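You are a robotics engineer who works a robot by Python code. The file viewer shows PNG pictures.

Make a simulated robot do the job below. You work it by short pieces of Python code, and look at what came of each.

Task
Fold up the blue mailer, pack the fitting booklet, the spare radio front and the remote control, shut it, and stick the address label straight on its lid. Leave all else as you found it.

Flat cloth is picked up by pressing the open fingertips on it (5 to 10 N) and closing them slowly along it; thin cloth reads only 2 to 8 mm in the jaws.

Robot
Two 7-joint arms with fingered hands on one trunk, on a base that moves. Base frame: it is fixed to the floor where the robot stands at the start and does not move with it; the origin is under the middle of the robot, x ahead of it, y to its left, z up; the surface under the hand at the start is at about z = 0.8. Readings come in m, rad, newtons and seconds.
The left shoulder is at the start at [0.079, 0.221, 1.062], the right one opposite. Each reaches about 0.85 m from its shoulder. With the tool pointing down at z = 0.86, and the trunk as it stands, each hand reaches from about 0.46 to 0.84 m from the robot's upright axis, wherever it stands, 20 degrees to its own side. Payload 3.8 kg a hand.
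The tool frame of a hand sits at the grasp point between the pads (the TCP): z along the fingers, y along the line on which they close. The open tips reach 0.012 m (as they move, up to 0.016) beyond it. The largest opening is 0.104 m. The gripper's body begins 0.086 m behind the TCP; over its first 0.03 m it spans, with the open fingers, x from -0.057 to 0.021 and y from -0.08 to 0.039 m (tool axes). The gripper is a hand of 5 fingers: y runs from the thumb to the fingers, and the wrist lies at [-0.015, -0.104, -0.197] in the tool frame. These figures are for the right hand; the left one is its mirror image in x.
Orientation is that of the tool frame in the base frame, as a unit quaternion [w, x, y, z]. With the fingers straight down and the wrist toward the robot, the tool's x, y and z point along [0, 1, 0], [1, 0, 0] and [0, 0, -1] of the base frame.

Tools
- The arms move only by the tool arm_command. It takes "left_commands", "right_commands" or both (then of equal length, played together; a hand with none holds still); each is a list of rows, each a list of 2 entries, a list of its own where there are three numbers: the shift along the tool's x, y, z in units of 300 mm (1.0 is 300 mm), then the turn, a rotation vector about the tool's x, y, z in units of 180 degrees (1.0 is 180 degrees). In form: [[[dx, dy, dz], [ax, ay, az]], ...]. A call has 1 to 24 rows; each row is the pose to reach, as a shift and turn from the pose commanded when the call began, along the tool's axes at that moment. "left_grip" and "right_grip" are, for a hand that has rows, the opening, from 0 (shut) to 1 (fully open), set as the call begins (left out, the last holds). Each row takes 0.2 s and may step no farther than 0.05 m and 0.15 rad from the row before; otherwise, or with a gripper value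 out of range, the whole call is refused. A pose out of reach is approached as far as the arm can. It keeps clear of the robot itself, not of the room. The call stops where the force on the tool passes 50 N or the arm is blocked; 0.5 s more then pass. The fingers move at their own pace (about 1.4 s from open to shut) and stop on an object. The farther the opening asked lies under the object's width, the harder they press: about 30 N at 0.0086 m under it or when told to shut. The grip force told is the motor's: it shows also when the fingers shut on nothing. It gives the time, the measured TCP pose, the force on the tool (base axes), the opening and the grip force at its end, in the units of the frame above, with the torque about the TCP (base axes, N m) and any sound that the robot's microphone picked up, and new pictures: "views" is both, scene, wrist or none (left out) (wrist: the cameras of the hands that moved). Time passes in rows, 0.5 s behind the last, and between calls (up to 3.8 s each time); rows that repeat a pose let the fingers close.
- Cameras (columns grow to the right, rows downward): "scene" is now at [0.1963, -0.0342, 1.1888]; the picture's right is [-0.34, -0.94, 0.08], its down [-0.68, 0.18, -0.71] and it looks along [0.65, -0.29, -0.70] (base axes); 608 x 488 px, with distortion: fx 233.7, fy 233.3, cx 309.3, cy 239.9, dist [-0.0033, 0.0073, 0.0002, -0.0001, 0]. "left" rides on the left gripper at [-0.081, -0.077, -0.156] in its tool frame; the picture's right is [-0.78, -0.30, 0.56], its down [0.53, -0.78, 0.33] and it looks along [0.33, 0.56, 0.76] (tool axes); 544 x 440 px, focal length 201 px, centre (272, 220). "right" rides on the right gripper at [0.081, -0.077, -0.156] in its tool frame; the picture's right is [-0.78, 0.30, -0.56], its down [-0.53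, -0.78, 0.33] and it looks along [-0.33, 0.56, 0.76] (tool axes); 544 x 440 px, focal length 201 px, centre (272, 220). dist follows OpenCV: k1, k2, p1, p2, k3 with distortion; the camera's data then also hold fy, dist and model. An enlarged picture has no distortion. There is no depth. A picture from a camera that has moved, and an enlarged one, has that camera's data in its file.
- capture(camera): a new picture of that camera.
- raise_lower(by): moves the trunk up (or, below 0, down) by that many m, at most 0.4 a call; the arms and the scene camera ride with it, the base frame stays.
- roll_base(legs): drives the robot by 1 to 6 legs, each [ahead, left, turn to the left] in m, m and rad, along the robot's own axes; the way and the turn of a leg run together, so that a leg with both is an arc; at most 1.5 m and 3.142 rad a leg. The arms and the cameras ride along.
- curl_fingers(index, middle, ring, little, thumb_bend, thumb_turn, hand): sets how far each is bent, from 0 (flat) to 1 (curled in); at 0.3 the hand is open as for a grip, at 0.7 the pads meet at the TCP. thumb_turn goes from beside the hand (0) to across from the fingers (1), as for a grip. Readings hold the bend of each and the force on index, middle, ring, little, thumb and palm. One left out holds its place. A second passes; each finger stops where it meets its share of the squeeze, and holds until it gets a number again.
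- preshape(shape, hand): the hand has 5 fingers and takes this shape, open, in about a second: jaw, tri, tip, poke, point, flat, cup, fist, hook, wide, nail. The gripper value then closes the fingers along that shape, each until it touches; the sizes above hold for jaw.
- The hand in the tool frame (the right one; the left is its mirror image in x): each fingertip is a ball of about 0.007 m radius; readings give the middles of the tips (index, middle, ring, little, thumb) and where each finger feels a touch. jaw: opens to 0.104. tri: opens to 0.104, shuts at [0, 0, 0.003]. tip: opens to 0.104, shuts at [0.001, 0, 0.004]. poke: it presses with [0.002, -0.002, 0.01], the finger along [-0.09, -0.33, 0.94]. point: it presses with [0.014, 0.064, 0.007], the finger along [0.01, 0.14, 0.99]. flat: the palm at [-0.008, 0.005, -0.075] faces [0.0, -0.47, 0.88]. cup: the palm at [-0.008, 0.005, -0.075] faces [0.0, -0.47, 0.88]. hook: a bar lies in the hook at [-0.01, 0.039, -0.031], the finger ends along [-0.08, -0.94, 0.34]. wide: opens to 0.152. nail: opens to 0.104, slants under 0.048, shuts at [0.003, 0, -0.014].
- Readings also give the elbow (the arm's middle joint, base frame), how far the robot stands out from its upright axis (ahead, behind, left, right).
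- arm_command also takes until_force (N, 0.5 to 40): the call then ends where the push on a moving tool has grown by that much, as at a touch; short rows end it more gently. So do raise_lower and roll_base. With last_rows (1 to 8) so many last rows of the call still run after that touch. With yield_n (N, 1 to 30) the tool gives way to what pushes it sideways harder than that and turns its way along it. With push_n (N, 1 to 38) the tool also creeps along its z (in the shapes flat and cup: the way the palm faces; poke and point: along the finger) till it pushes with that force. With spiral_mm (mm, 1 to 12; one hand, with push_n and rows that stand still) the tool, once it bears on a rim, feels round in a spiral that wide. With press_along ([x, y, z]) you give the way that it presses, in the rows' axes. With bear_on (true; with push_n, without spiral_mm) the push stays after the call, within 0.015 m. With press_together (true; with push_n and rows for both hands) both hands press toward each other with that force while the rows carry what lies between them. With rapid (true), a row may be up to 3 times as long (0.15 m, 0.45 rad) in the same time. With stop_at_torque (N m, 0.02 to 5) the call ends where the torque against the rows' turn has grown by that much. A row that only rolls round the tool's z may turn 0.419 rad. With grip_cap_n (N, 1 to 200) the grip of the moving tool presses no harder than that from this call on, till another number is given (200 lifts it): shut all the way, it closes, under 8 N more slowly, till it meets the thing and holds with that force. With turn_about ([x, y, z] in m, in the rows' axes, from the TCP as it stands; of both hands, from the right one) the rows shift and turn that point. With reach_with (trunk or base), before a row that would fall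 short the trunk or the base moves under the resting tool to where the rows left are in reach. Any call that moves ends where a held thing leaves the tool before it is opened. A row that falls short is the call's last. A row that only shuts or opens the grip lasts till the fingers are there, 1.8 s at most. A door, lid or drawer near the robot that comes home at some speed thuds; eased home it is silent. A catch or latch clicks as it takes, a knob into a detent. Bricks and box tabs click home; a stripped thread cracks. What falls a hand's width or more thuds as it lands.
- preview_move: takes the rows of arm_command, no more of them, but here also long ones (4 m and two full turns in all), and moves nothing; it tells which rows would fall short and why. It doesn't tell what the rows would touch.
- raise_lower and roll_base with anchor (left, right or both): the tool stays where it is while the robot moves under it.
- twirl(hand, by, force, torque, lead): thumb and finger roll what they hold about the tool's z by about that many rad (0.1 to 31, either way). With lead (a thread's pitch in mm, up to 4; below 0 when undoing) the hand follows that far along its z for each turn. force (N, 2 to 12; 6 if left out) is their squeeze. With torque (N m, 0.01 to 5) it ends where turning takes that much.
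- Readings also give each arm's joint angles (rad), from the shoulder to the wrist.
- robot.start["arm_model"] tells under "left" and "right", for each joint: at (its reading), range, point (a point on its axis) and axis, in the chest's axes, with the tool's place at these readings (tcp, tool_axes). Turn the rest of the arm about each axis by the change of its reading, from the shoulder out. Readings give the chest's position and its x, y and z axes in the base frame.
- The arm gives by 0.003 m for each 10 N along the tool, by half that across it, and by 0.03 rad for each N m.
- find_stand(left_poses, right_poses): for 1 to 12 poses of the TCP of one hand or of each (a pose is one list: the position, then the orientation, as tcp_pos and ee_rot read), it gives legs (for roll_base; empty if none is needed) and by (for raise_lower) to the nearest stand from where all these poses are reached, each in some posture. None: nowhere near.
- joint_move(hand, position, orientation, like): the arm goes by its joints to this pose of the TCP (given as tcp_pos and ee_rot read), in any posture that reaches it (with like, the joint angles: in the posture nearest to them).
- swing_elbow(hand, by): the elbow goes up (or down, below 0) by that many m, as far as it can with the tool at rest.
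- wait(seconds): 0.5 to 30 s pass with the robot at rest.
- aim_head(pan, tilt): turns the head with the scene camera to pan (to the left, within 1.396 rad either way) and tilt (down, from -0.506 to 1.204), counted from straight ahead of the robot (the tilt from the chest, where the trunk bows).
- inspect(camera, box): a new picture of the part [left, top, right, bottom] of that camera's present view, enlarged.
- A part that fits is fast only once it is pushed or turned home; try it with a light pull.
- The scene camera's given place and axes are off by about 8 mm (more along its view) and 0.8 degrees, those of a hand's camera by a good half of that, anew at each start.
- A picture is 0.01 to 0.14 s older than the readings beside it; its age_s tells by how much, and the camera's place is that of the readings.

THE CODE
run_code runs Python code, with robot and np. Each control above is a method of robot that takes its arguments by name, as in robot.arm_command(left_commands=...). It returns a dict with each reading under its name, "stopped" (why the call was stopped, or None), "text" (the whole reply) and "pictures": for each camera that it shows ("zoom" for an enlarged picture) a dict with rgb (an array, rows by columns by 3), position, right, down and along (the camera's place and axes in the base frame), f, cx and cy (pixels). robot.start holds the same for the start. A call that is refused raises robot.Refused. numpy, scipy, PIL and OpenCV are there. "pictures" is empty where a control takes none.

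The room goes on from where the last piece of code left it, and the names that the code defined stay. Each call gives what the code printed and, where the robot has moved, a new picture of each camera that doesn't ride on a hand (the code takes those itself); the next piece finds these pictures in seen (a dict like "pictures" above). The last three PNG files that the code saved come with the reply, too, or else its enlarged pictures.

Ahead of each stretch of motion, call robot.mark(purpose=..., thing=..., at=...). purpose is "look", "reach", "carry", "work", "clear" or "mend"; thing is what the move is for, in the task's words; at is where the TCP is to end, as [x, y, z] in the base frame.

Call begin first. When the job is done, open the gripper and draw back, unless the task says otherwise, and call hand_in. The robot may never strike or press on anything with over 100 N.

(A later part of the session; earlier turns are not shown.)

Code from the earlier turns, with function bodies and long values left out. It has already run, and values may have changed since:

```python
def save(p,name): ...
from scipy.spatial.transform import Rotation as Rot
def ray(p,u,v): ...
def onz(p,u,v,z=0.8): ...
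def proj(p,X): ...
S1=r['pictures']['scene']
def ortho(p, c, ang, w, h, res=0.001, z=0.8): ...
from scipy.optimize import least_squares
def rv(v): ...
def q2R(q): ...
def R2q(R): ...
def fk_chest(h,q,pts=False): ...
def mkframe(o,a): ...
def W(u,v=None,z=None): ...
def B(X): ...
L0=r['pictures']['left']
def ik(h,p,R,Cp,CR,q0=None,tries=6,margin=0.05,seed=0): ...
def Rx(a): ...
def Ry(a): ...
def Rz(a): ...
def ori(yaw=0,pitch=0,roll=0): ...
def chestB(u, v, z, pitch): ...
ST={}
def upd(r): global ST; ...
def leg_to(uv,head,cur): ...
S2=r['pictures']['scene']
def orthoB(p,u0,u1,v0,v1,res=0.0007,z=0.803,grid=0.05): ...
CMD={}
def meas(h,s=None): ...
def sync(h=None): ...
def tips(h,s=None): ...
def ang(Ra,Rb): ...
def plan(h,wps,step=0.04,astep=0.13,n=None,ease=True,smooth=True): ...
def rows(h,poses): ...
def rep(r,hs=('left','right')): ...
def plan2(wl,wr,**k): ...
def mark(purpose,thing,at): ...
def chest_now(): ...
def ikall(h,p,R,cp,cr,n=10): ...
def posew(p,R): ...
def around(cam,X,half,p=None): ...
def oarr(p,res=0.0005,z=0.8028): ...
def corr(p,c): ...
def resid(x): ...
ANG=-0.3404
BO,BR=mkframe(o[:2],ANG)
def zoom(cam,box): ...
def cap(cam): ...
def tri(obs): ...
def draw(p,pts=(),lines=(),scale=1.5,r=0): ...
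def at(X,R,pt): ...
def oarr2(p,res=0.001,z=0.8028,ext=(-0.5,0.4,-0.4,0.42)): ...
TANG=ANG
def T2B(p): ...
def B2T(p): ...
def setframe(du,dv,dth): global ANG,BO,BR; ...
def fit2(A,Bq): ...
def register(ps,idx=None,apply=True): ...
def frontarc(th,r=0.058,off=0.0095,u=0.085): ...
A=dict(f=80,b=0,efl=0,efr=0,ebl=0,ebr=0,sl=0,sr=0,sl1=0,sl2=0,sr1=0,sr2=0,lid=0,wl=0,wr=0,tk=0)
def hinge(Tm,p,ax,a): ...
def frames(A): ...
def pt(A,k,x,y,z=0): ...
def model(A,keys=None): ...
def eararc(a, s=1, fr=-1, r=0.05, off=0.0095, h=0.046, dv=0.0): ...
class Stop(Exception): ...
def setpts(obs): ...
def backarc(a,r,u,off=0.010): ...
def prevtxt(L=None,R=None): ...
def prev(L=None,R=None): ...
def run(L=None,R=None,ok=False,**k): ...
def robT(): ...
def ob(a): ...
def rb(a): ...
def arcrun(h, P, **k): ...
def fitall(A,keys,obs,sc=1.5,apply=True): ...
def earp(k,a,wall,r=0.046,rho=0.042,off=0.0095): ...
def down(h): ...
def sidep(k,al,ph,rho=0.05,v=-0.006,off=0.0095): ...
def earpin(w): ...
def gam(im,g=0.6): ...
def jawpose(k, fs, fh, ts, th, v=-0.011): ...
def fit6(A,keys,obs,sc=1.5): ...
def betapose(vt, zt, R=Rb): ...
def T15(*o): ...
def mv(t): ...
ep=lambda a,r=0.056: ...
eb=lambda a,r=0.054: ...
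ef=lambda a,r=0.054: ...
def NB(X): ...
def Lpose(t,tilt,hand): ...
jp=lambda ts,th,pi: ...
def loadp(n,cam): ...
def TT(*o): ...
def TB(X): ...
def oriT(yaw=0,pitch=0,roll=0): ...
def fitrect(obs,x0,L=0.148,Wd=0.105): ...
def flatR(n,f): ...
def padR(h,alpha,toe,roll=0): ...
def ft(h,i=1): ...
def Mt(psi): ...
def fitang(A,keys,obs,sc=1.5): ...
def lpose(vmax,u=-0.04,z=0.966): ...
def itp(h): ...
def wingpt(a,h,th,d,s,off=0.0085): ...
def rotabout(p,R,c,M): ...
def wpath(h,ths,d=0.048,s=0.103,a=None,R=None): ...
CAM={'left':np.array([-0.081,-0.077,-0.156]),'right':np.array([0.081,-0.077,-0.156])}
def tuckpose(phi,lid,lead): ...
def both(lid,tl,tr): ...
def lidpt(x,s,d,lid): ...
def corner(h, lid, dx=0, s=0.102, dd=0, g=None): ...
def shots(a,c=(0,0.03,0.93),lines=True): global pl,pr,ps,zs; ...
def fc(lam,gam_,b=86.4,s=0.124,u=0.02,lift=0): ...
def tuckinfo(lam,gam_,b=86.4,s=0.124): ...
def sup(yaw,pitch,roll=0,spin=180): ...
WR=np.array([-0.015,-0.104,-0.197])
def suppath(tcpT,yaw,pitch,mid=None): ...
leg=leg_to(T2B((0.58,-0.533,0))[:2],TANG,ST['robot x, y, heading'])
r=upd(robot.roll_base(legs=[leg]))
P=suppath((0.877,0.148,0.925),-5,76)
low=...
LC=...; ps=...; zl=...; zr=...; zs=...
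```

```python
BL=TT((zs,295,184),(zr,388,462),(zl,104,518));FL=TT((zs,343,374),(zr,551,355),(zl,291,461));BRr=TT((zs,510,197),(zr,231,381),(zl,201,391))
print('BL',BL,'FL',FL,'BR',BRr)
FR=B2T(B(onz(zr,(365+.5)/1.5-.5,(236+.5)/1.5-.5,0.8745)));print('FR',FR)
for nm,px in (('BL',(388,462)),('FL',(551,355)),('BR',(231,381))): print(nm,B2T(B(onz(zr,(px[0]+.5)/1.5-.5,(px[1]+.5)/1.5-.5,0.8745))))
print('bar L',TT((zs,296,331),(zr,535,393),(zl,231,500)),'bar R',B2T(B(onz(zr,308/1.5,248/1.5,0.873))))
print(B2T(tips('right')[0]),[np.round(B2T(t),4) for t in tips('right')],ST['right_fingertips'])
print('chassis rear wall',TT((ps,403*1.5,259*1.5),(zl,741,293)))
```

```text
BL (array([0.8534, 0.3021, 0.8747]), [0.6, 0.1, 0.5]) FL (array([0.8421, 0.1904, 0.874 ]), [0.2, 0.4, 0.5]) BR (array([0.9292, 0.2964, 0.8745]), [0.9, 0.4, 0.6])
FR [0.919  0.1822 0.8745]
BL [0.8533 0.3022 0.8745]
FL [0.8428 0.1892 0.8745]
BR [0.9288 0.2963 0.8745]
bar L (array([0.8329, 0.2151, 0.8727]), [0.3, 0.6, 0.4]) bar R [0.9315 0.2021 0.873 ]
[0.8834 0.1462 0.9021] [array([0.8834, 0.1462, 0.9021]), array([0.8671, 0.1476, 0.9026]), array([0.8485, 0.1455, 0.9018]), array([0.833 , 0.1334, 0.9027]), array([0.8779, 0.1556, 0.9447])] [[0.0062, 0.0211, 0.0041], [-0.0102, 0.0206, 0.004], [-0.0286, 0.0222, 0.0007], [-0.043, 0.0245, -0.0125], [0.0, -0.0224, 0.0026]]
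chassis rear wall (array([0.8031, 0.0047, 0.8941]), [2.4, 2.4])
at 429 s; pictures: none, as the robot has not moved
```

```python
dirv=np.array([np.sin(np.radians(5.3)),np.cos(np.radians(5.3)),0]);diru=np.array([dirv[1],-dirv[0],0]);FM=np.array([0.8808,0.186,0])
def lp(dv,z,p): return (T2B(FM+0.003*diru+dv*dirv+[0,0,z]),sup(-5.3,p))
mark('reach','address label',lp(0.0065,0.874,82)[0])
P=plan('right',[lp(-0.033,0.903,76),lp(-0.019,0.884,77),lp(-0.005,0.877,80),lp(0.0065,0.8745,82)],step=0.017)
r=run(R=P,rg=0.22,until_force=5)
print([np.round(B2T(t),4) for t in tips('right')])
pr=cap('right');pl=cap('left')
zr=around('right',T2B((0.885,0.22,0.87)),110,pr);draw(zr,pts=LC).save('b.png')
zl=around('left',T2B((0.885,0.18,0.87)),45,pl);draw(zl,pts=LC).save('c.png')
```

```text
t 432.8 stopped: None
  left tcp [ 0.4664 -0.1275  0.9709] err [ 0.3 -0.1  0.2] 0.002 F [-0.5 -0.2  0.5] gap 0.0331 gf 0.1 ff [0.1, 0.0, 0.1, 0.0, 0.0, 0.0]
  right tcp [0.9991 0.1665 0.8729] err [ 0.6 -2.4 -1.6] 0.006 F [0.4 0.4 2.2] gap 0.0226 gf 0.0 ff [0.1, 1.4, 0.0, 0.0, 0.1, 0.0]
  > right_touch: [-, [-0.0104, 0.0536, -0.0306], -, -, -]
  > right joints allow a turn about the tool's z of: [2.443, -1.222]
[array([0.8908, 0.1909, 0.855 ]), array([0.8743, 0.1921, 0.8547]), array([0.8573, 0.1902, 0.8541]), array([0.8405, 0.1792, 0.8542]), array([0.8857, 0.1955, 0.8904])]
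at 433 s; pictures: scene, b.png, c.png
```

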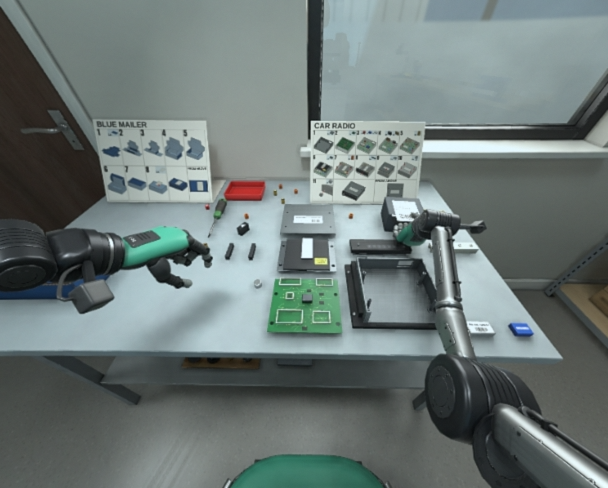

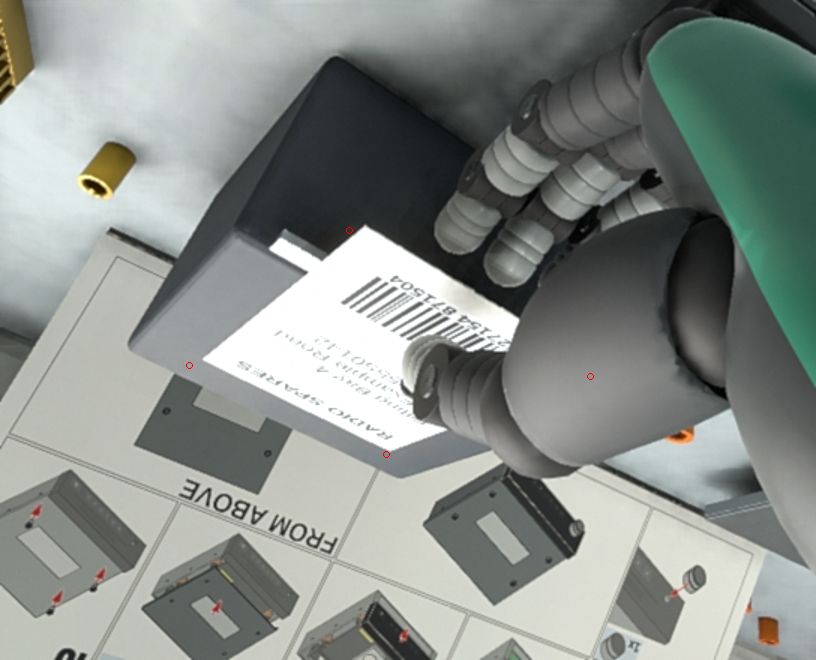

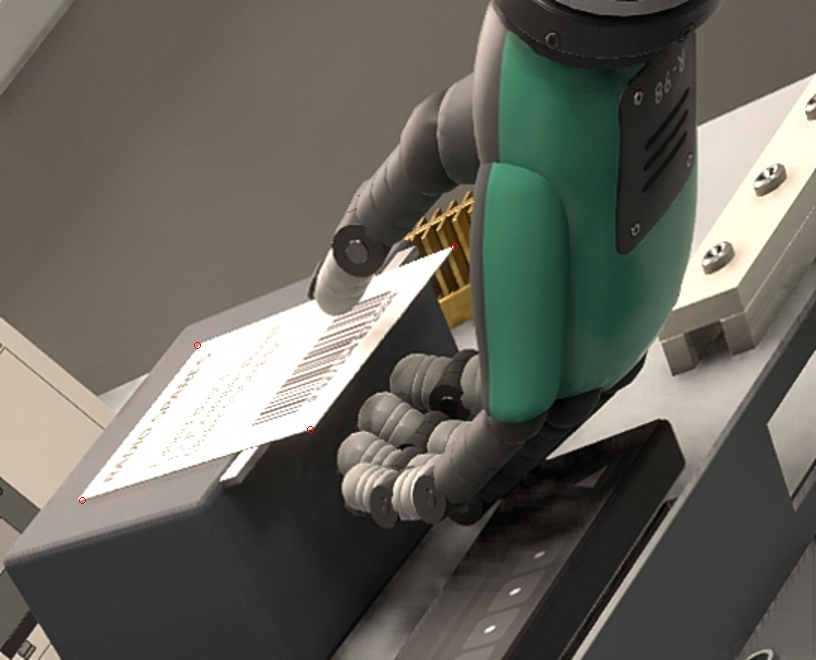

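```python
p,R=CMD['right'];p1=p+T2B(0.0035*dirv+[0,0,0.0018])-T2B((0,0,0))
run(R=[(p1,R)],rg=0.0,grip_cap_n=10,hold=3)
print([np.round(B2T(t),4) for t in tips('right')])
pr=cap('right');pl=cap('left')
zr=around('right',T2B((0.885,0.22,0.87)),110,pr);draw(zr,pts=LC).save('b.png')
zl=around('left',T2B((0.885,0.18,0.87)),45,pl);draw(zl,pts=LC).save('c.png')
```

```text
t 434.2 stopped: None
  left tcp [ 0.4665 -0.1273  0.9709] err [0.4 0.  0.2] 0.002 F [ 0.3 -0.3  0.8] gap 0.0331 gf 0.1 ff [0.1, 0.0, 0.0, 0.1, 0.0, 0.0]
  right tcp [0.9976 0.1719 0.8749] err [-1.2 -0.4 -1.4] 0.004 F [ 0.7 -0.1  1.3] gap 0.0 gf 9.8 ff [0.0, 0.0, 0.8, 0.6, 2.8, 0.0]
  > right_touch: [-, -, [-0.0282, -0.0019, 0.0003], [-0.0423, -0.0002, -0.0108], [0.0, -0.001, 0.0051]]
  > right joints allow a turn about the tool's z of: [2.443, -1.222]
[array([0.8899, 0.1974, 0.8683]), array([0.873, 0.199, 0.87 ]), array([0.8557, 0.1985, 0.8711]), array([0.8398, 0.1861, 0.872 ]), array([0.8839, 0.2009, 0.8823])]
at 434 s; pictures: scene, b.png, c.png
```

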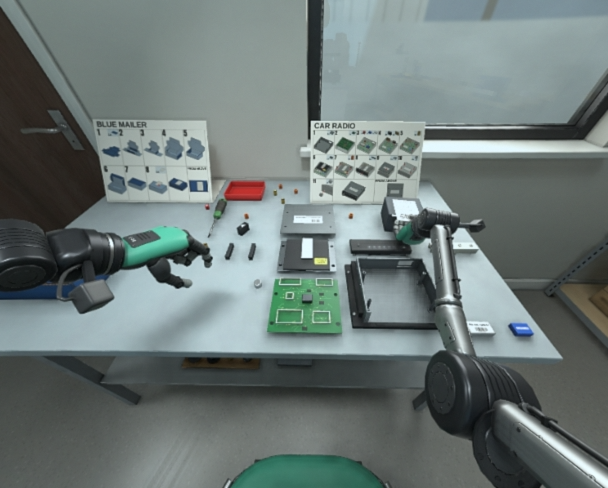

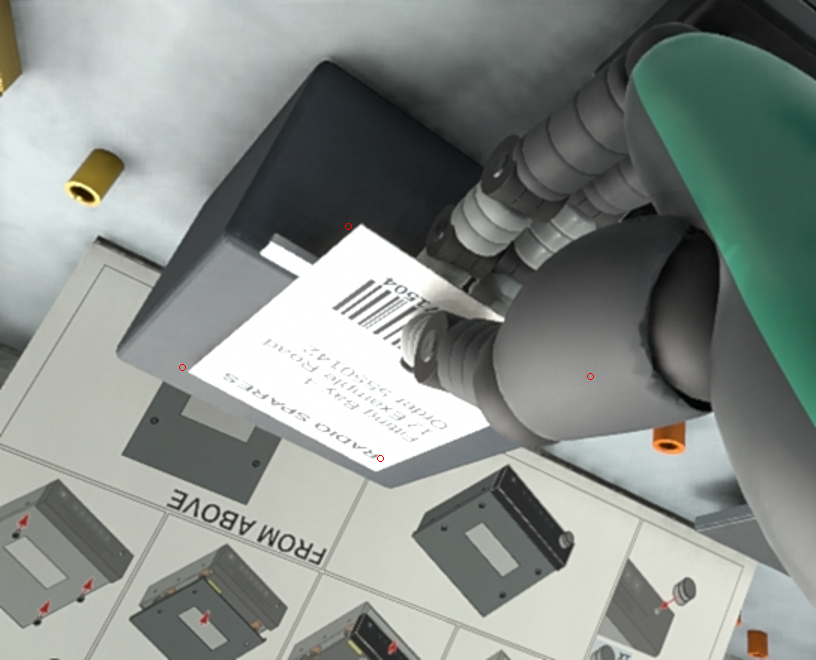

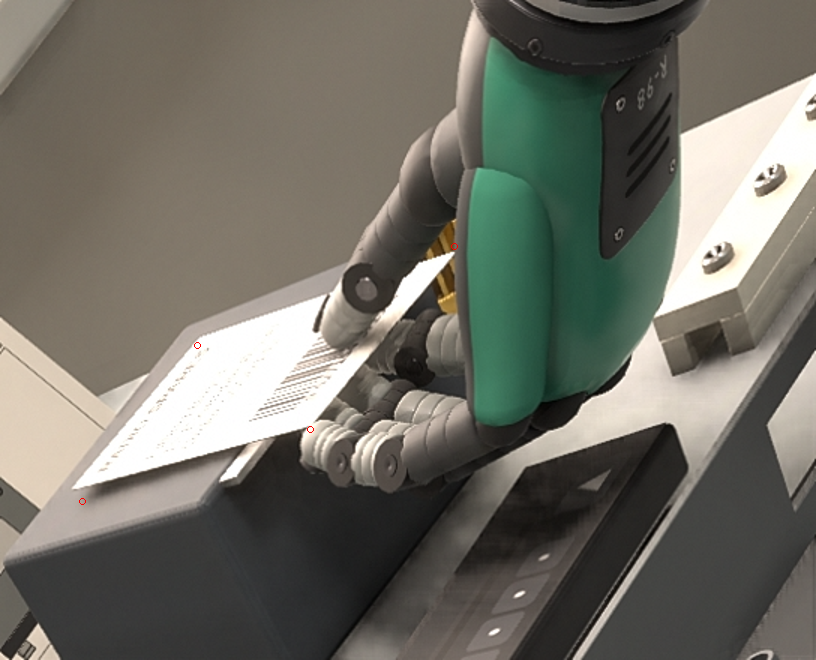

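```python
r=upd(robot.wait(seconds=0.5));rep(r,('right',));print(ST['right_fingertips'],ST['right_bend'])
pr=cap('right');pl=cap('left')
zr=around('right',T2B((0.885,0.22,0.87)),110,pr);draw(zr,pts=LC).save('b.png')
zl=around('left',T2B((0.875,0.22,0.87)),34,pl);draw(zl,pts=LC).save('c.png')
```

```text
t 434.7 stopped: None
  right tcp [0.9995 0.1706 0.8753] err [ 0.6 -1.7 -1. ] 0.006 F [-0.2  0.3  2.6] gap 0.0 gf 10.0 ff [3.1, 1.1, 2.7, 1.1, 10.7, 0.1]
  > right_touch: [[0.0063, 0.0, 0.0021], [-0.0111, -0.0009, 0.0024], [-0.028, -0.0012, -0.0003], [-0.0436, 0.0002, -0.0105], [-0.0007, -0.0004, 0.0036]]
[[0.0059, 0.0048, 0.0026], [-0.0108, 0.0045, 0.0034], [-0.028, 0.0038, 0.0012], [-0.0426, 0.0048, -0.0127], [-0.0005, -0.0062, 0.0026]] [0.71, 0.71, 0.71, 0.71, 0.7, 1.0]
at 435 s; pictures: scene, b.png, c.png
```

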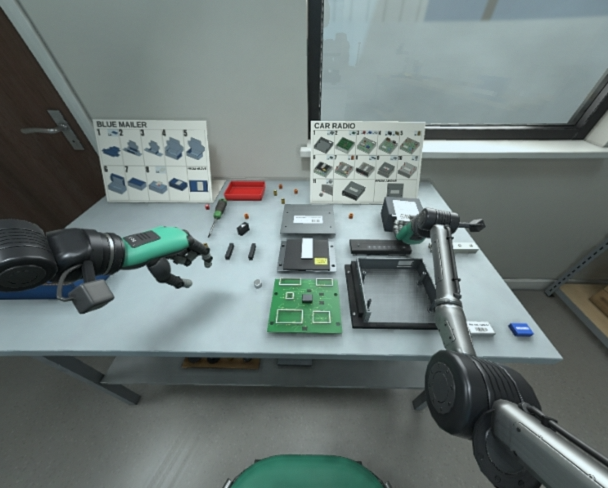

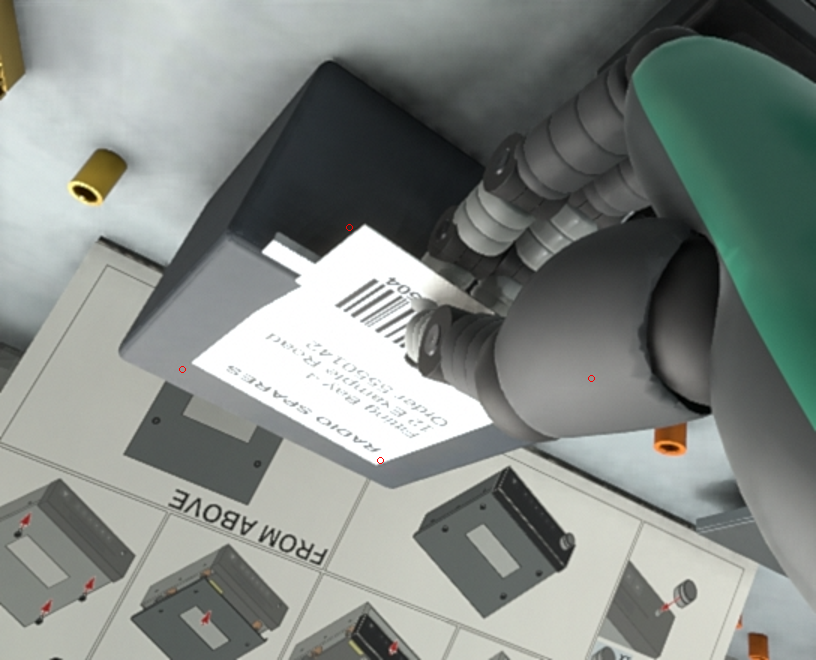

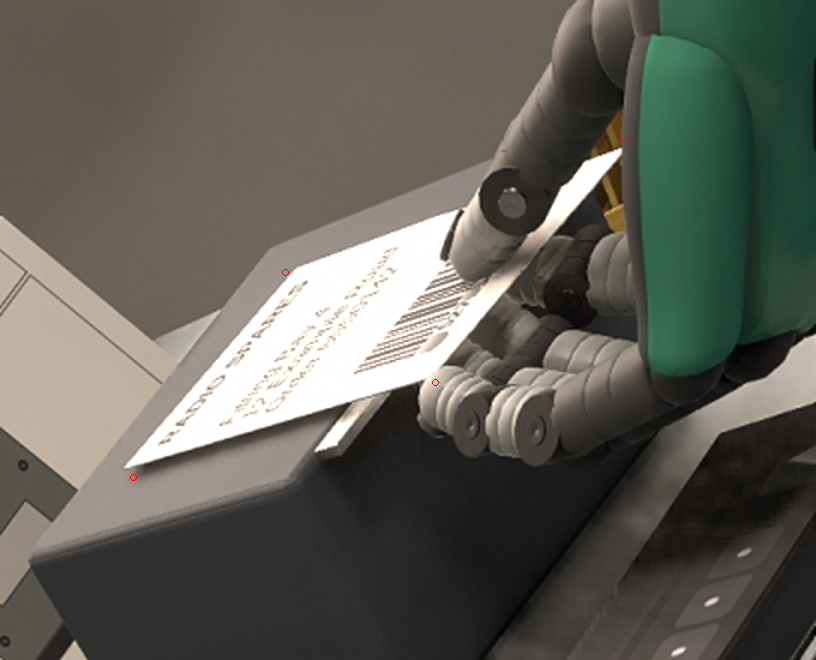

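```python
p,R=CMD['right'];dT=lambda x:T2B(np.array(x,float))-T2B((0,0,0))
mark('carry','address label',p+dT((0,-0.03,0.04)))
P=plan('right',[(p+dT(-0.002*dirv+[0,0,0.008]),R),(p+dT(-0.012*dirv+[0,0,0.022]),R),(p+dT(-0.025*dirv+[0,0,0.04]),R)],step=0.01)
r=run(R=P,until_force=7)
pr=cap('right');pl=cap('left');ps=cap('scene')
zr=around('right',T2B((0.885,0.21,0.91)),130,pr);draw(zr,pts=LC).save('b.png')
zl=around('left',T2B((0.875,0.21,0.89)),42,pl);draw(zl,pts=LC).save('c.png')
zs=around('scene',T2B((0.885,0.2,0.88)),48,ps);gam(draw(zs,pts=LC),0.9).save('a.png')
```

```text
t 437.1 stopped: None
  left tcp [ 0.4665 -0.1273  0.9708] err [0.4 0.  0.1] 0.002 F [-0.1 -0.7  0.5] gap 0.0331 gf 0.0 ff [0.1, 0.0, 0.1, 0.0, 0.1, 0.1]
  right tcp [0.997  0.1462 0.9152] err [ 0.7 -1.3 -1.1] 0.006 F [ 0.3  0.  -0.5] gap 0.0 gf 10.1 ff [6.4, 1.4, 1.2, 0.1, 8.8, 0.0]
  > right_touch: [[0.0075, 0.0021, 0.0029], [-0.0112, -0.0012, 0.0018], [-0.0274, -0.0036, 0.0006], -, [0.0002, 0.0007, 0.0028]]
  > right joints allow a turn about the tool's z of: [2.443, -5.76]
at 437 s; pictures: scene, b.png, c.png, a.png
```

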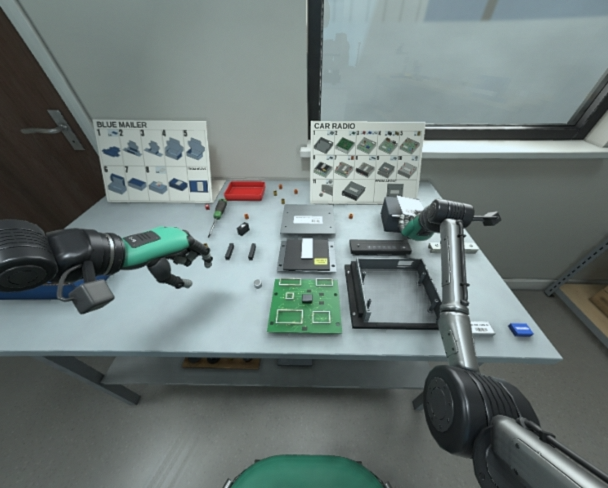

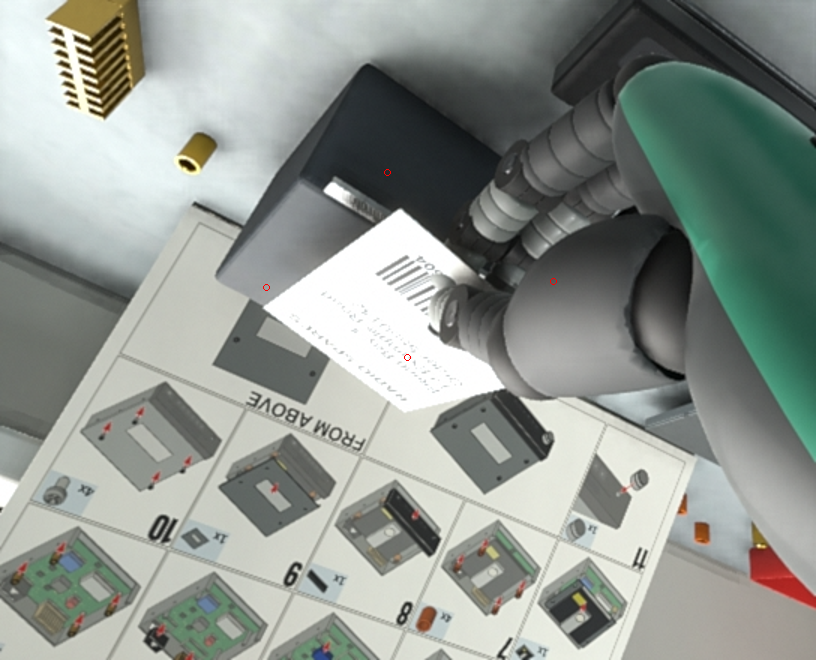

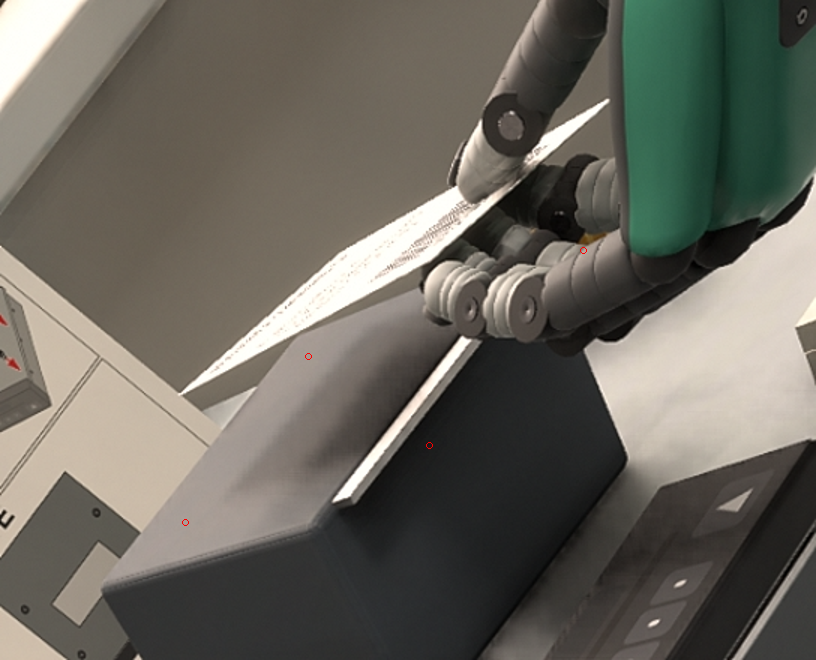

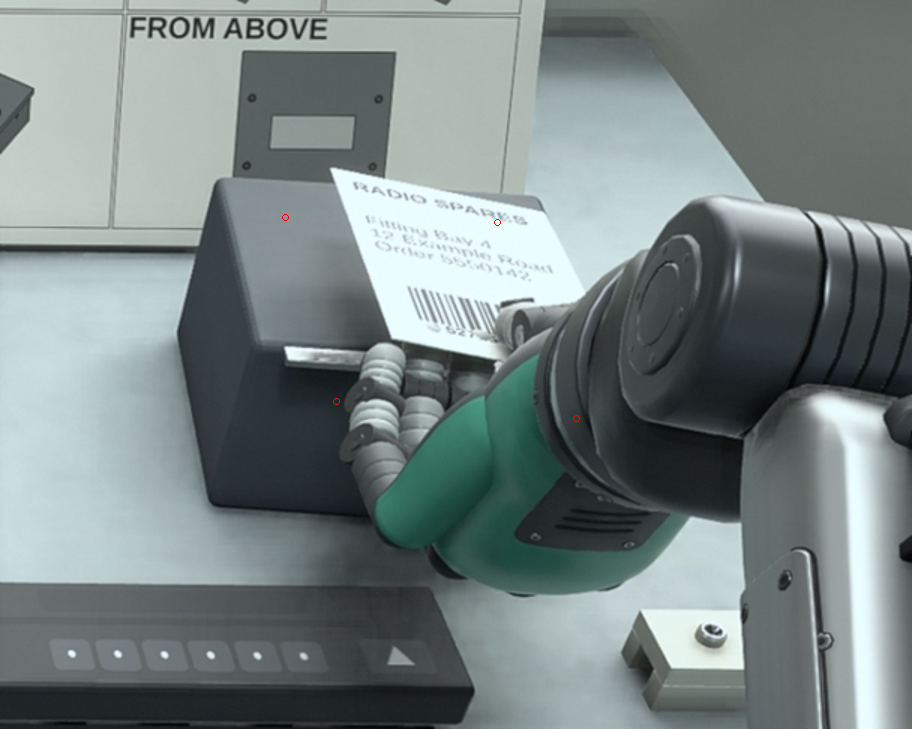

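```python
LW,LL=0.076,0.113
LCN={'BL':(-LW/2,LL/2,0),'BR':(LW/2,LL/2,0),'FR':(LW/2,-LL/2,0),'FL':(-LW/2,-LL/2,0)}
def fitlabel(obs,c0,R0=np.eye(3),sc=1.5):
    def f(x):
        R=Rot.from_rotvec(x[3:]).as_matrix()@R0;out=[]
        for p,u,v,k in obs:
            Q=W(c0+x[:3]+R@np.array(LCN[k]))
            out+=list((proj(p,Q)[0]-[(u+.5)/sc-.5,(v+.5)/sc-.5])/p['f']*abs((Q-p['position'])@p['along'])*1000)
        return np.array(out)
    s=least_squares(f,np.zeros(6),loss='soft_l1',x_scale=[.001]*3+[.01]*3);R=Rot.from_rotvec(s.x[3:]).as_matrix()@R0
    print('res',np.round(s.fun,1),'centre',c0+s.x[:3],'yaw,pitch,roll',np.round(Rot.from_matrix(R).as_euler('ZXY',degrees=True),1));return c0+s.x[:3],R
obs=[(zs,330,168,'BL'),(zs,546,212,'BR'),(zs,393,342,'FL'),(zr,404,411,'BL'),(zr,264,312,'BR'),(zr,401,208,'FR'),(zl,180,394,'BL'),(zl,333,256,'BR'),(zl,608,99,'FR')]
c,Rl=fitlabel(obs,T2B((0.885,0.22,0.91)))
p,R=meas('right');LH=(R.T@(c-p),R.T@Rl);print(LH)
print('tips in label',(tips('right')-c)@Rl)
def lpose2(tilt,u=0.019,vfar=0.055,zfar=0.8735,lift=0,yaw=0):
    # pose of the TCP with the label's far edge at (u,vfar,zfar+lift), its near end raised by tilt
    Rl=Rz(yaw)@Rx(-tilt);c=np.array([u,vfar,zfar+lift])-Rl@np.array([0,LL/2,0]);R=Rl@LH[1].T
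    return c-R@LH[0],R
for t in (15,20,25,30):
    p,R=lpose2(t);print(t,p,'PIP',p+R@[-0.01,0.046,-0.031],'DIP',p+R@[-0.01,0.028,-0.006],'MCP',p+R@[-0.01,0.04,-0.085],'wrist',p+R@WR)
```

```text
res [-0.2  0.  -1.  -0.4 -0.4 -0.3  0.3  1.1 -0.5 -0.7 -1.3  0.4 -0.2  0.8  2.2 -0.8  2.   0.4] centre [0.9997 0.1935 0.9086] yaw,pitch,roll [-6.6 -3.9  8.5]
(array([-0.0022, -0.0001,  0.0478]), array([[ 0.9894,  0.0096,  0.1447],
       [ 0.1451, -0.0739, -0.9867],
       [ 0.0012,  0.9972, -0.0745]]))
tips in label [[ 0.009  -0.0459 -0.0021]
 [-0.0079 -0.0447 -0.0025]
 [-0.0241 -0.0478 -0.0034]
 [-0.0392 -0.0602 -0.0049]
 [ 0.0022 -0.0448  0.0081]]
15 [ 0.0211 -0.0446  0.9041] PIP [ 0.0179 -0.0894  0.87  ] DIP [ 0.0153 -0.0599  0.8785] MCP [ 0.017  -0.1384  0.8934] wrist [-0.009  -0.1973  1.0642]
20 [ 0.0211 -0.0416  0.9126] PIP [ 0.0179 -0.0892  0.8826] DIP [ 0.0153 -0.059   0.8885] MCP [ 0.017  -0.1359  0.9102] wrist [-0.009  -0.1797  1.0854]
25 [ 0.0211 -0.0378  0.9209] PIP [ 0.0179 -0.0878  0.8951] DIP [ 0.0153 -0.0573  0.8984] MCP [ 0.017  -0.132   0.9267] wrist [-0.009  -0.1604  1.1051]
30 [ 0.0211 -0.0333  0.9288] PIP [ 0.0179 -0.0854  0.9075] DIP [ 0.0153 -0.0547  0.9081] MCP [ 0.017  -0.1267  0.9428] wrist [-0.009  -0.1394  1.123 ]
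at 437 s; pictures: none, as the robot has not moved
```

```python
rT,hd=robT()
def FLpose(u,v,z,yaw=-85,slope=18,roll=0,i=0):
    R=ori(yaw,28-slope,roll);return at((u,v,z),R,ft('left',i))
for U0 in (-0.12,-0.17,-0.22):
    sh=T2B((rT[0],rT[1],0))-T2B((U0,-0.533,0))
    pT,RT=lpose2(20,lift=0.06)
    p,R=CMD['right']
    P=plan('right',[(p+dT((-0.02,-0.04,0.04)),R),(pT+sh,RT)])
    pl_,Rl_=lpose2(20)
    ex=[(pl_+sh,Rl_),(pl_+sh+[0,-0.05,0.0],Rl_),(pl_+sh+[0.1,-0.04,0.06],Rl_)]
    Lp=[FLpose(-0.08,0.03,0.95),FLpose(0.015,0.038,0.888),FLpose(0.036,-0.022,0.879,slope=4)]
    Lp=plan('left',[(q+sh,Rq) for q,Rq in Lp])
    print(U0,len(P),prevtxt(R=P+ex),'|',prevtxt(L=Lp))
```

```text
-0.12 11 right hand would fall short: row 7, 8, 9, 10, 11, 12, 13, 14 (row 7: the arm would meet the robot's body; short by 0.04 m and 0.035 rad; another posture of the arm reaches the last pose; with reach_with the robot looks for a place from which the rows are in reach) | every row is in reach
-0.17 10 right hand would fall short: row 7, 8, 9, 10, 11, 12, 13 (row 7: the arm would meet the robot's body; short by 0.028 m and 0.035 rad; another posture of the arm reaches the last pose; with reach_with the robot looks for a place from which the rows are in reach) | every row is in reach
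-0.22 9 right hand would fall short: row 8, 9, 10, 11, 12 (row 8: the arm would meet the robot's body; short by 0.042 m and 0.052 rad; another posture of the arm reaches the last pose; with reach_with the robot looks for a place from which the rows are in reach) | every row is in reach
at 437 s; pictures: scene
```

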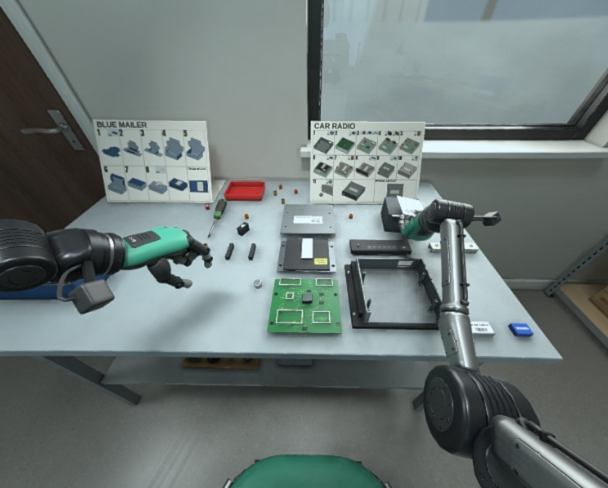

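```python
def emul(U0,V0,H0):
    # map a pose at the mailer (box frame) to the pose that has the same place relative to the robot as it stands now
    rT,hd=robT();M=Rz(hd-H0);a=T2B((U0,V0,0));b=T2B((rT[0],rT[1],0))
    return lambda pr_:(b+M@(pr_[0]-a),M@pr_[1])
def teststand(U0,V0,H0):
    E=emul(U0,V0,H0);p,R=CMD['right'];pl_,Rl_=lpose2(20)
    P=plan('right',[(p+dT((-0.01,-0.02,0.04)),R),E(lpose2(20,lift=0.06))])
    ex=[E(x) for x in ((pl_,Rl_),(pl_+[0,-0.045,0.0],Rl_),(pl_+[0.03,-0.04,0.05],Rl_))]
    Lp=plan('left',[E(x) for x in (FLpose(-0.08,0.03,0.95,-75),FLpose(0.015,0.038,0.888,-75),FLpose(0.036,-0.022,0.879,-75,slope=4))])
    a,b=prevtxt(R=P+ex),prevtxt(L=Lp)
    return ('ok' if 'every' in a else a[28:120]),('ok' if 'every' in b else b[27:120])
for H0 in (0,-15):
  for V0 in (-0.56,-0.60,-0.64):
    for U0 in (-0.14,-0.22,-0.30):
        print(U0,V0,H0,teststand(U0,V0,H0))
```

```text
-0.14 -0.56 0 (" row 8, 9, 10, 11, 12, 13, 14 (row 8: the arm would meet the robot's body; short by 0.038 m ", 'ok')
-0.22 -0.56 0 (" row 8, 9, 10, 11, 12 (row 8: the arm would meet the robot's body; short by 0.033 m and 0.03", 'ok')
-0.3 -0.56 0 ('ok', 'ok')
-0.14 -0.6 0 (" row 8, 9, 10, 11, 12, 13, 14 (row 8: the arm would meet the robot's body; short by 0.027 m ", 'ok')
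-0.22 -0.6 0 (" row 7, 8, 9, 10, 11 (row 7: the arm would meet the robot's body; short by 0.014 m and 0.017", 'ok')
-0.3 -0.6 0 ('ok', ' row 11, 12 (row 11: the arm is stretched; short by 0.01 m and 0.0 rad; another posture of th')
-0.14 -0.64 0 (" row 8, 9, 10, 11, 12, 13, 14 (row 8: the arm would meet the robot's body; short by 0.017 m ", ' row 10, 11, 12, 13 (row 10: the arm is stretched; short by 0.025 m and 0.0 rad; another post')
-0.22 -0.64 0 (" row 8, 9, 10, 11 (row 8: the arm would meet the robot's body; short by 0.026 m and 0.035 ra", ' row 10, 11, 12, 13, 14 (row 10: the arm is stretched; short by 0.019 m and 0.0 rad; another ')
-0.3 -0.64 0 ('ok', ' row 10, 11, 12, 13, 14, 15 (row 10: the arm is stretched; short by 0.02 m and 0.017 rad; the')
-0.14 -0.56 -15 (" row 11, 12, 13, 14, 15, 16, 17, 18, 19 (row 11: the arm would meet the robot's body; short ", 'ok')
-0.22 -0.56 -15 (" row 11, 12, 13, 14, 15, 16 (row 11: the arm would meet the robot's body; short by 0.038 m a", 'ok')
-0.3 -0.56 -15 ('ok', 'ok')
-0.14 -0.6 -15 (" row 11, 12, 13, 14, 15, 16, 17, 18, 19 (row 11: the arm would meet the robot's body; short ", 'ok')
-0.22 -0.6 -15 (" row 11, 12, 13, 14, 15, 16 (row 11: the arm would meet the robot's body; short by 0.036 m a", 'ok')
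-0.3 -0.6 -15 ('ok', 'ok')
-0.14 -0.64 -15 (" row 12, 13, 14, 15, 16, 17, 18, 19, 20 (row 12: the arm would meet the robot's body; short ", 'ok')
-0.22 -0.64 -15 (" row 12, 13, 14, 15, 16, 17 (row 12: the arm would meet the robot's body; short by 0.037 m a", 'ok')
-0.3 -0.64 -15 ('ok', 'ok')
at 437 s; pictures: scene
```

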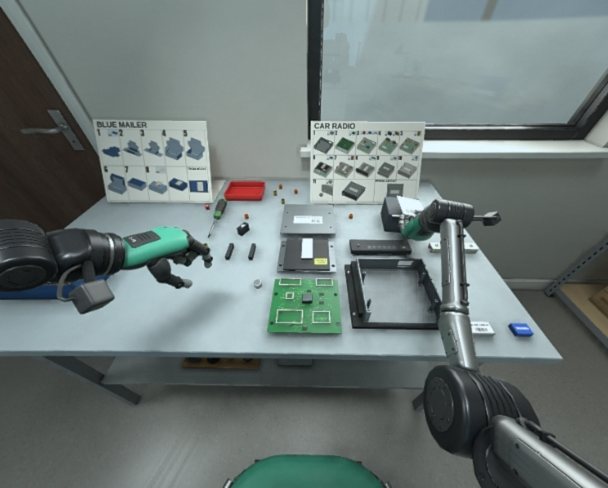

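```python
robot.mark(purpose='look',thing='floor left of the table',at=[float(x) for x in ST['right_tcp_pos']])
r=upd(robot.aim_head(pan=1.3,tilt=0.65))
ps=cap('scene')
circ=[T2B((-0.32+0.36*np.cos(t),-0.57+0.36*np.sin(t),0.0)) for t in np.linspace(0,2*np.pi,25)]
gam(draw(ps,lines=[circ]),0.85).save('a.png')
```

```text
at 439 s; pictures: scene, a.png
```

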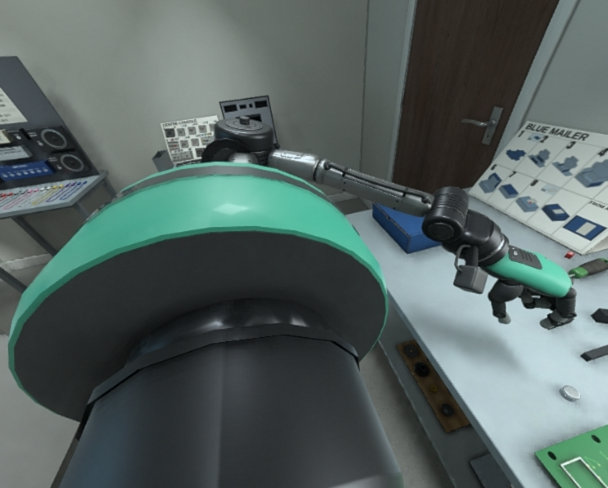

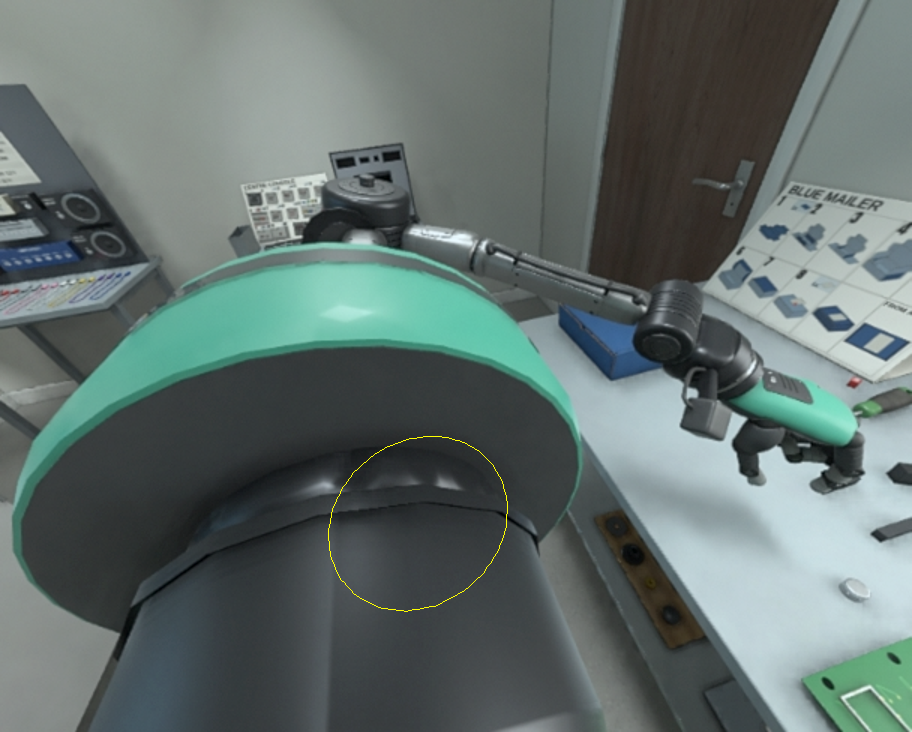

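```python
import glob,os
fs=sorted(glob.glob('*.*'),key=os.path.getmtime); print(fs[:80])
C=np.array([W(T2B((-0.32+0.36*np.cos(t),-0.57+0.36*np.sin(t),0.0))) for t in np.linspace(np.pi/2,3*np.pi/2,9)])
cands=[(k,v) for k,v in list(globals().items()) if isinstance(v,dict) and 'rgb' in v and 'position' in v]
for k,v in cands:
    px=proj(v,C);H_,W_=v['rgb'].shape[:2];front=(C-v['position'])@v['along']>0
    n=int(np.sum(front&(px[:,0]>0)&(px[:,0]<W_)&(px[:,1]>0)&(px[:,1]<H_)))
    if n: print(k,n,B2T(B(v['position'])))
```

```text
['now.json', 'printed.txt', 'b.png', 'c.png', 'a.png']
S0 2 [ 0.4757 -0.3504  1.1888]
S1 9 [ 0.4116 -0.3729  1.189 ]
L0 6 [ 0.4525 -0.1059  1.2127]
S2 4 [ 0.0012 -0.3553  1.1791]
L1 4 [ 0.0983 -0.1195  1.2124]
ZL 2 [ 0.0983 -0.1195  1.2124]
SB 3 [ 0.0002 -0.4175  1.3288]
LA 1 [-0.0892 -0.1068  0.9943]
LB 1 [-0.088  -0.1079  0.9702]
ZLB 1 [-0.088  -0.1079  0.9702]
RC 1 [-0.1353 -0.1882  1.0507]
ps 9 [ 0.4781 -0.4606  1.3294]
zr2 1 [ 0.0701 -0.1535  0.998 ]
P19 3 [ 0.4578 -0.1045  1.2167]
at 439 s; pictures: none, as the robot has not moved
```

```python
gam(draw(S1,lines=[circ]),0.8).save('a.png');gam(draw(S2,lines=[circ[:14]]),0.8).save('b.png');gam(draw(L0,lines=[circ[:14]]),0.8).save('c.png')
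```

```text
at 439 s; pictures: a.png, b.png, c.png
```

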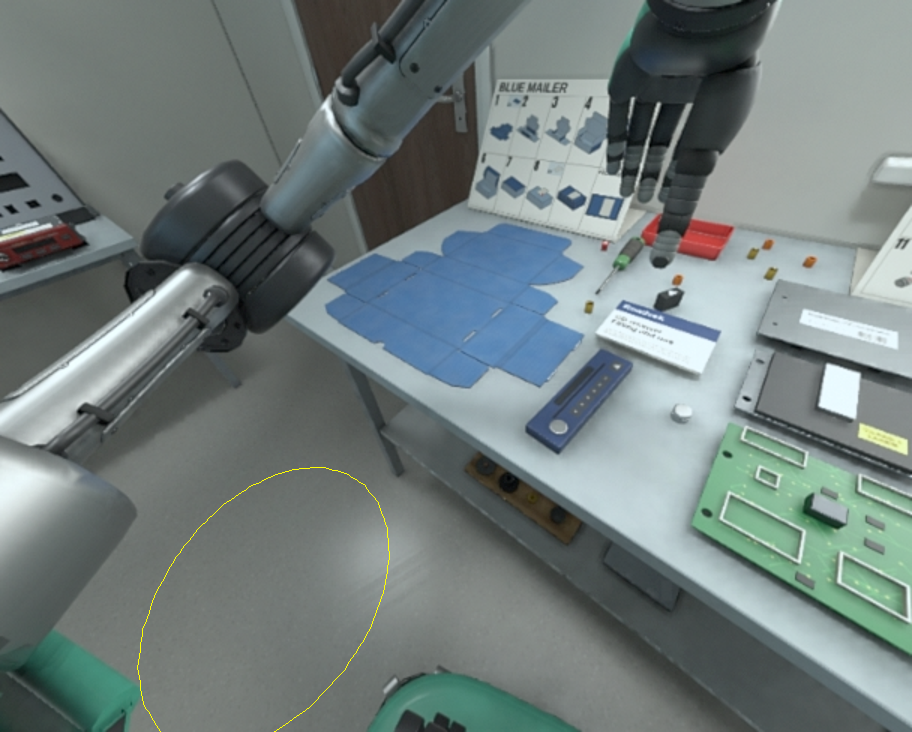

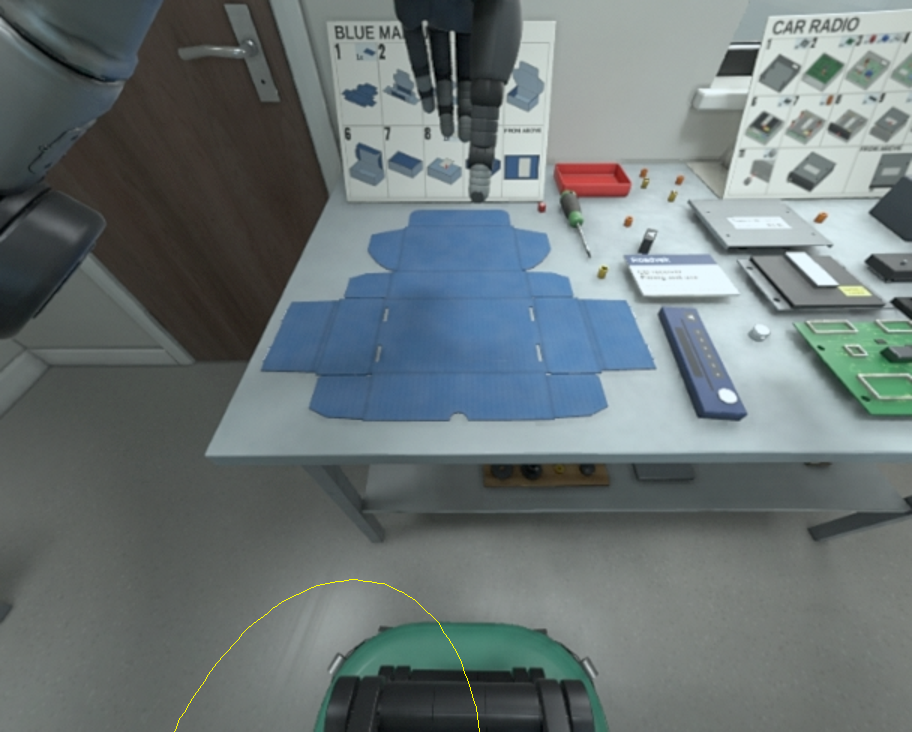

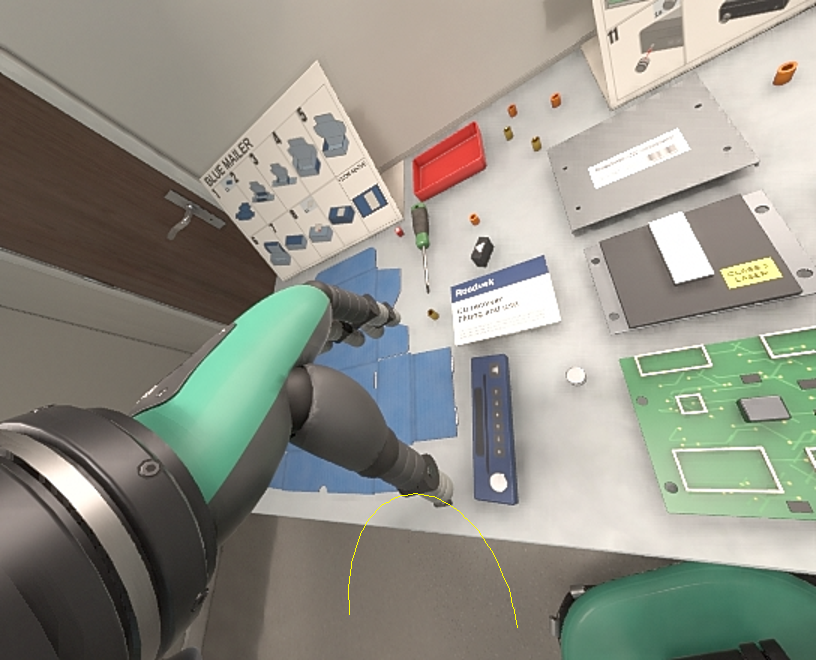

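```python
for st in ((-0.33,-0.57,-6),(-0.32,-0.56,0),(-0.30,-0.56,0)):
    t=teststand(*st);print(st,t)
    if t==('ok','ok'): break
else: raise Stop('no stand')
E=emul(*st);p,R=CMD['right']
mark('carry','address label',lpose2(20)[0])
upd(robot.aim_head(pan=-0.25,tilt=0.65))
P=plan('right',[(p+dT((-0.01,-0.02,0.04)),R),E(lpose2(20,lift=0.06))])
run(R=P)
leg=leg_to(T2B((st[0],st[1],0))[:2],TANG+np.radians(st[2]),ST['robot x, y, heading']);print(leg)
r=upd(robot.roll_base(legs=[leg]));sync();print(r['stopped'],robT());rep(r)
ps=cap('scene');pr=cap('right');pl=cap('left')
zs=around('scene',(0,0.0,0.89),80,ps);gam(draw(zs,lines=model(A,['f','lid'])),0.9).save('a.png')
draw(pr,lines=model(A,['f','lid'])).save('b.png')
zl=around('left',(0,0,0.9),70,pl);draw(zl,lines=model(A,['f','lid'])).save('c.png')
```

```text
(-0.33, -0.57, -6) ('ok', 'ok')
t 442.9 stopped: None
  left tcp [ 0.4664 -0.1273  0.9707] err [0.3 0.1 0. ] 0.002 F [ 0.1 -0.3 -0.4] gap 0.0331 gf 0.1 ff [0.0, 0.0, 0.0, 0.0, 0.0, 0.0]
  right tcp [0.8611 0.0129 0.9716] err [ 1.5 -0.7 -1. ] 0.009 F [-0.8  0.8  0.3] gap 0.0 gf 9.6 ff [5.5, 1.8, 0.8, 0.0, 8.2, 0.1]
  > right_touch: [[0.0064, 0.0023, 0.0026], [-0.01, -0.0013, 0.0028], [-0.0272, -0.0038, 0.001], -, [-0.0009, 0.0003, 0.0031]]
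  > right joints allow a turn about the tool's z of: [0.175, -4.363]
[-0.08295738673869191, 0.8977308014667682, -0.11211975511965971]
None (array([-0.3376, -0.5652,  0.    ]), np.float64(-6.9098710092777305))
t 449.2 stopped: None
  left tcp [-0.3879 -0.1315  0.9708] err [0. 0. 0.] 0.0 F [0.7 0.8 0.4] gap 0.0331 gf 0.1 ff [0.1, 0.0, 0.1, 0.0, 0.0, 0.0]
  right tcp [ 0.0202 -0.0399  0.9712] err [0. 0. 0.] 0.0 F [ 0.8 -0.6  0.5] gap 0.0 gf 9.6 ff [5.3, 1.5, 1.0, 0.0, 7.8, 0.1]
  > right_touch: [[0.008, 0.0031, 0.0034], [-0.0093, -0.0008, 0.0034], [-0.0267, -0.0034, 0.001], -, [0.0, 0.0, 0.0031]]
at 449 s; pictures: scene, a.png, b.png, c.png
```

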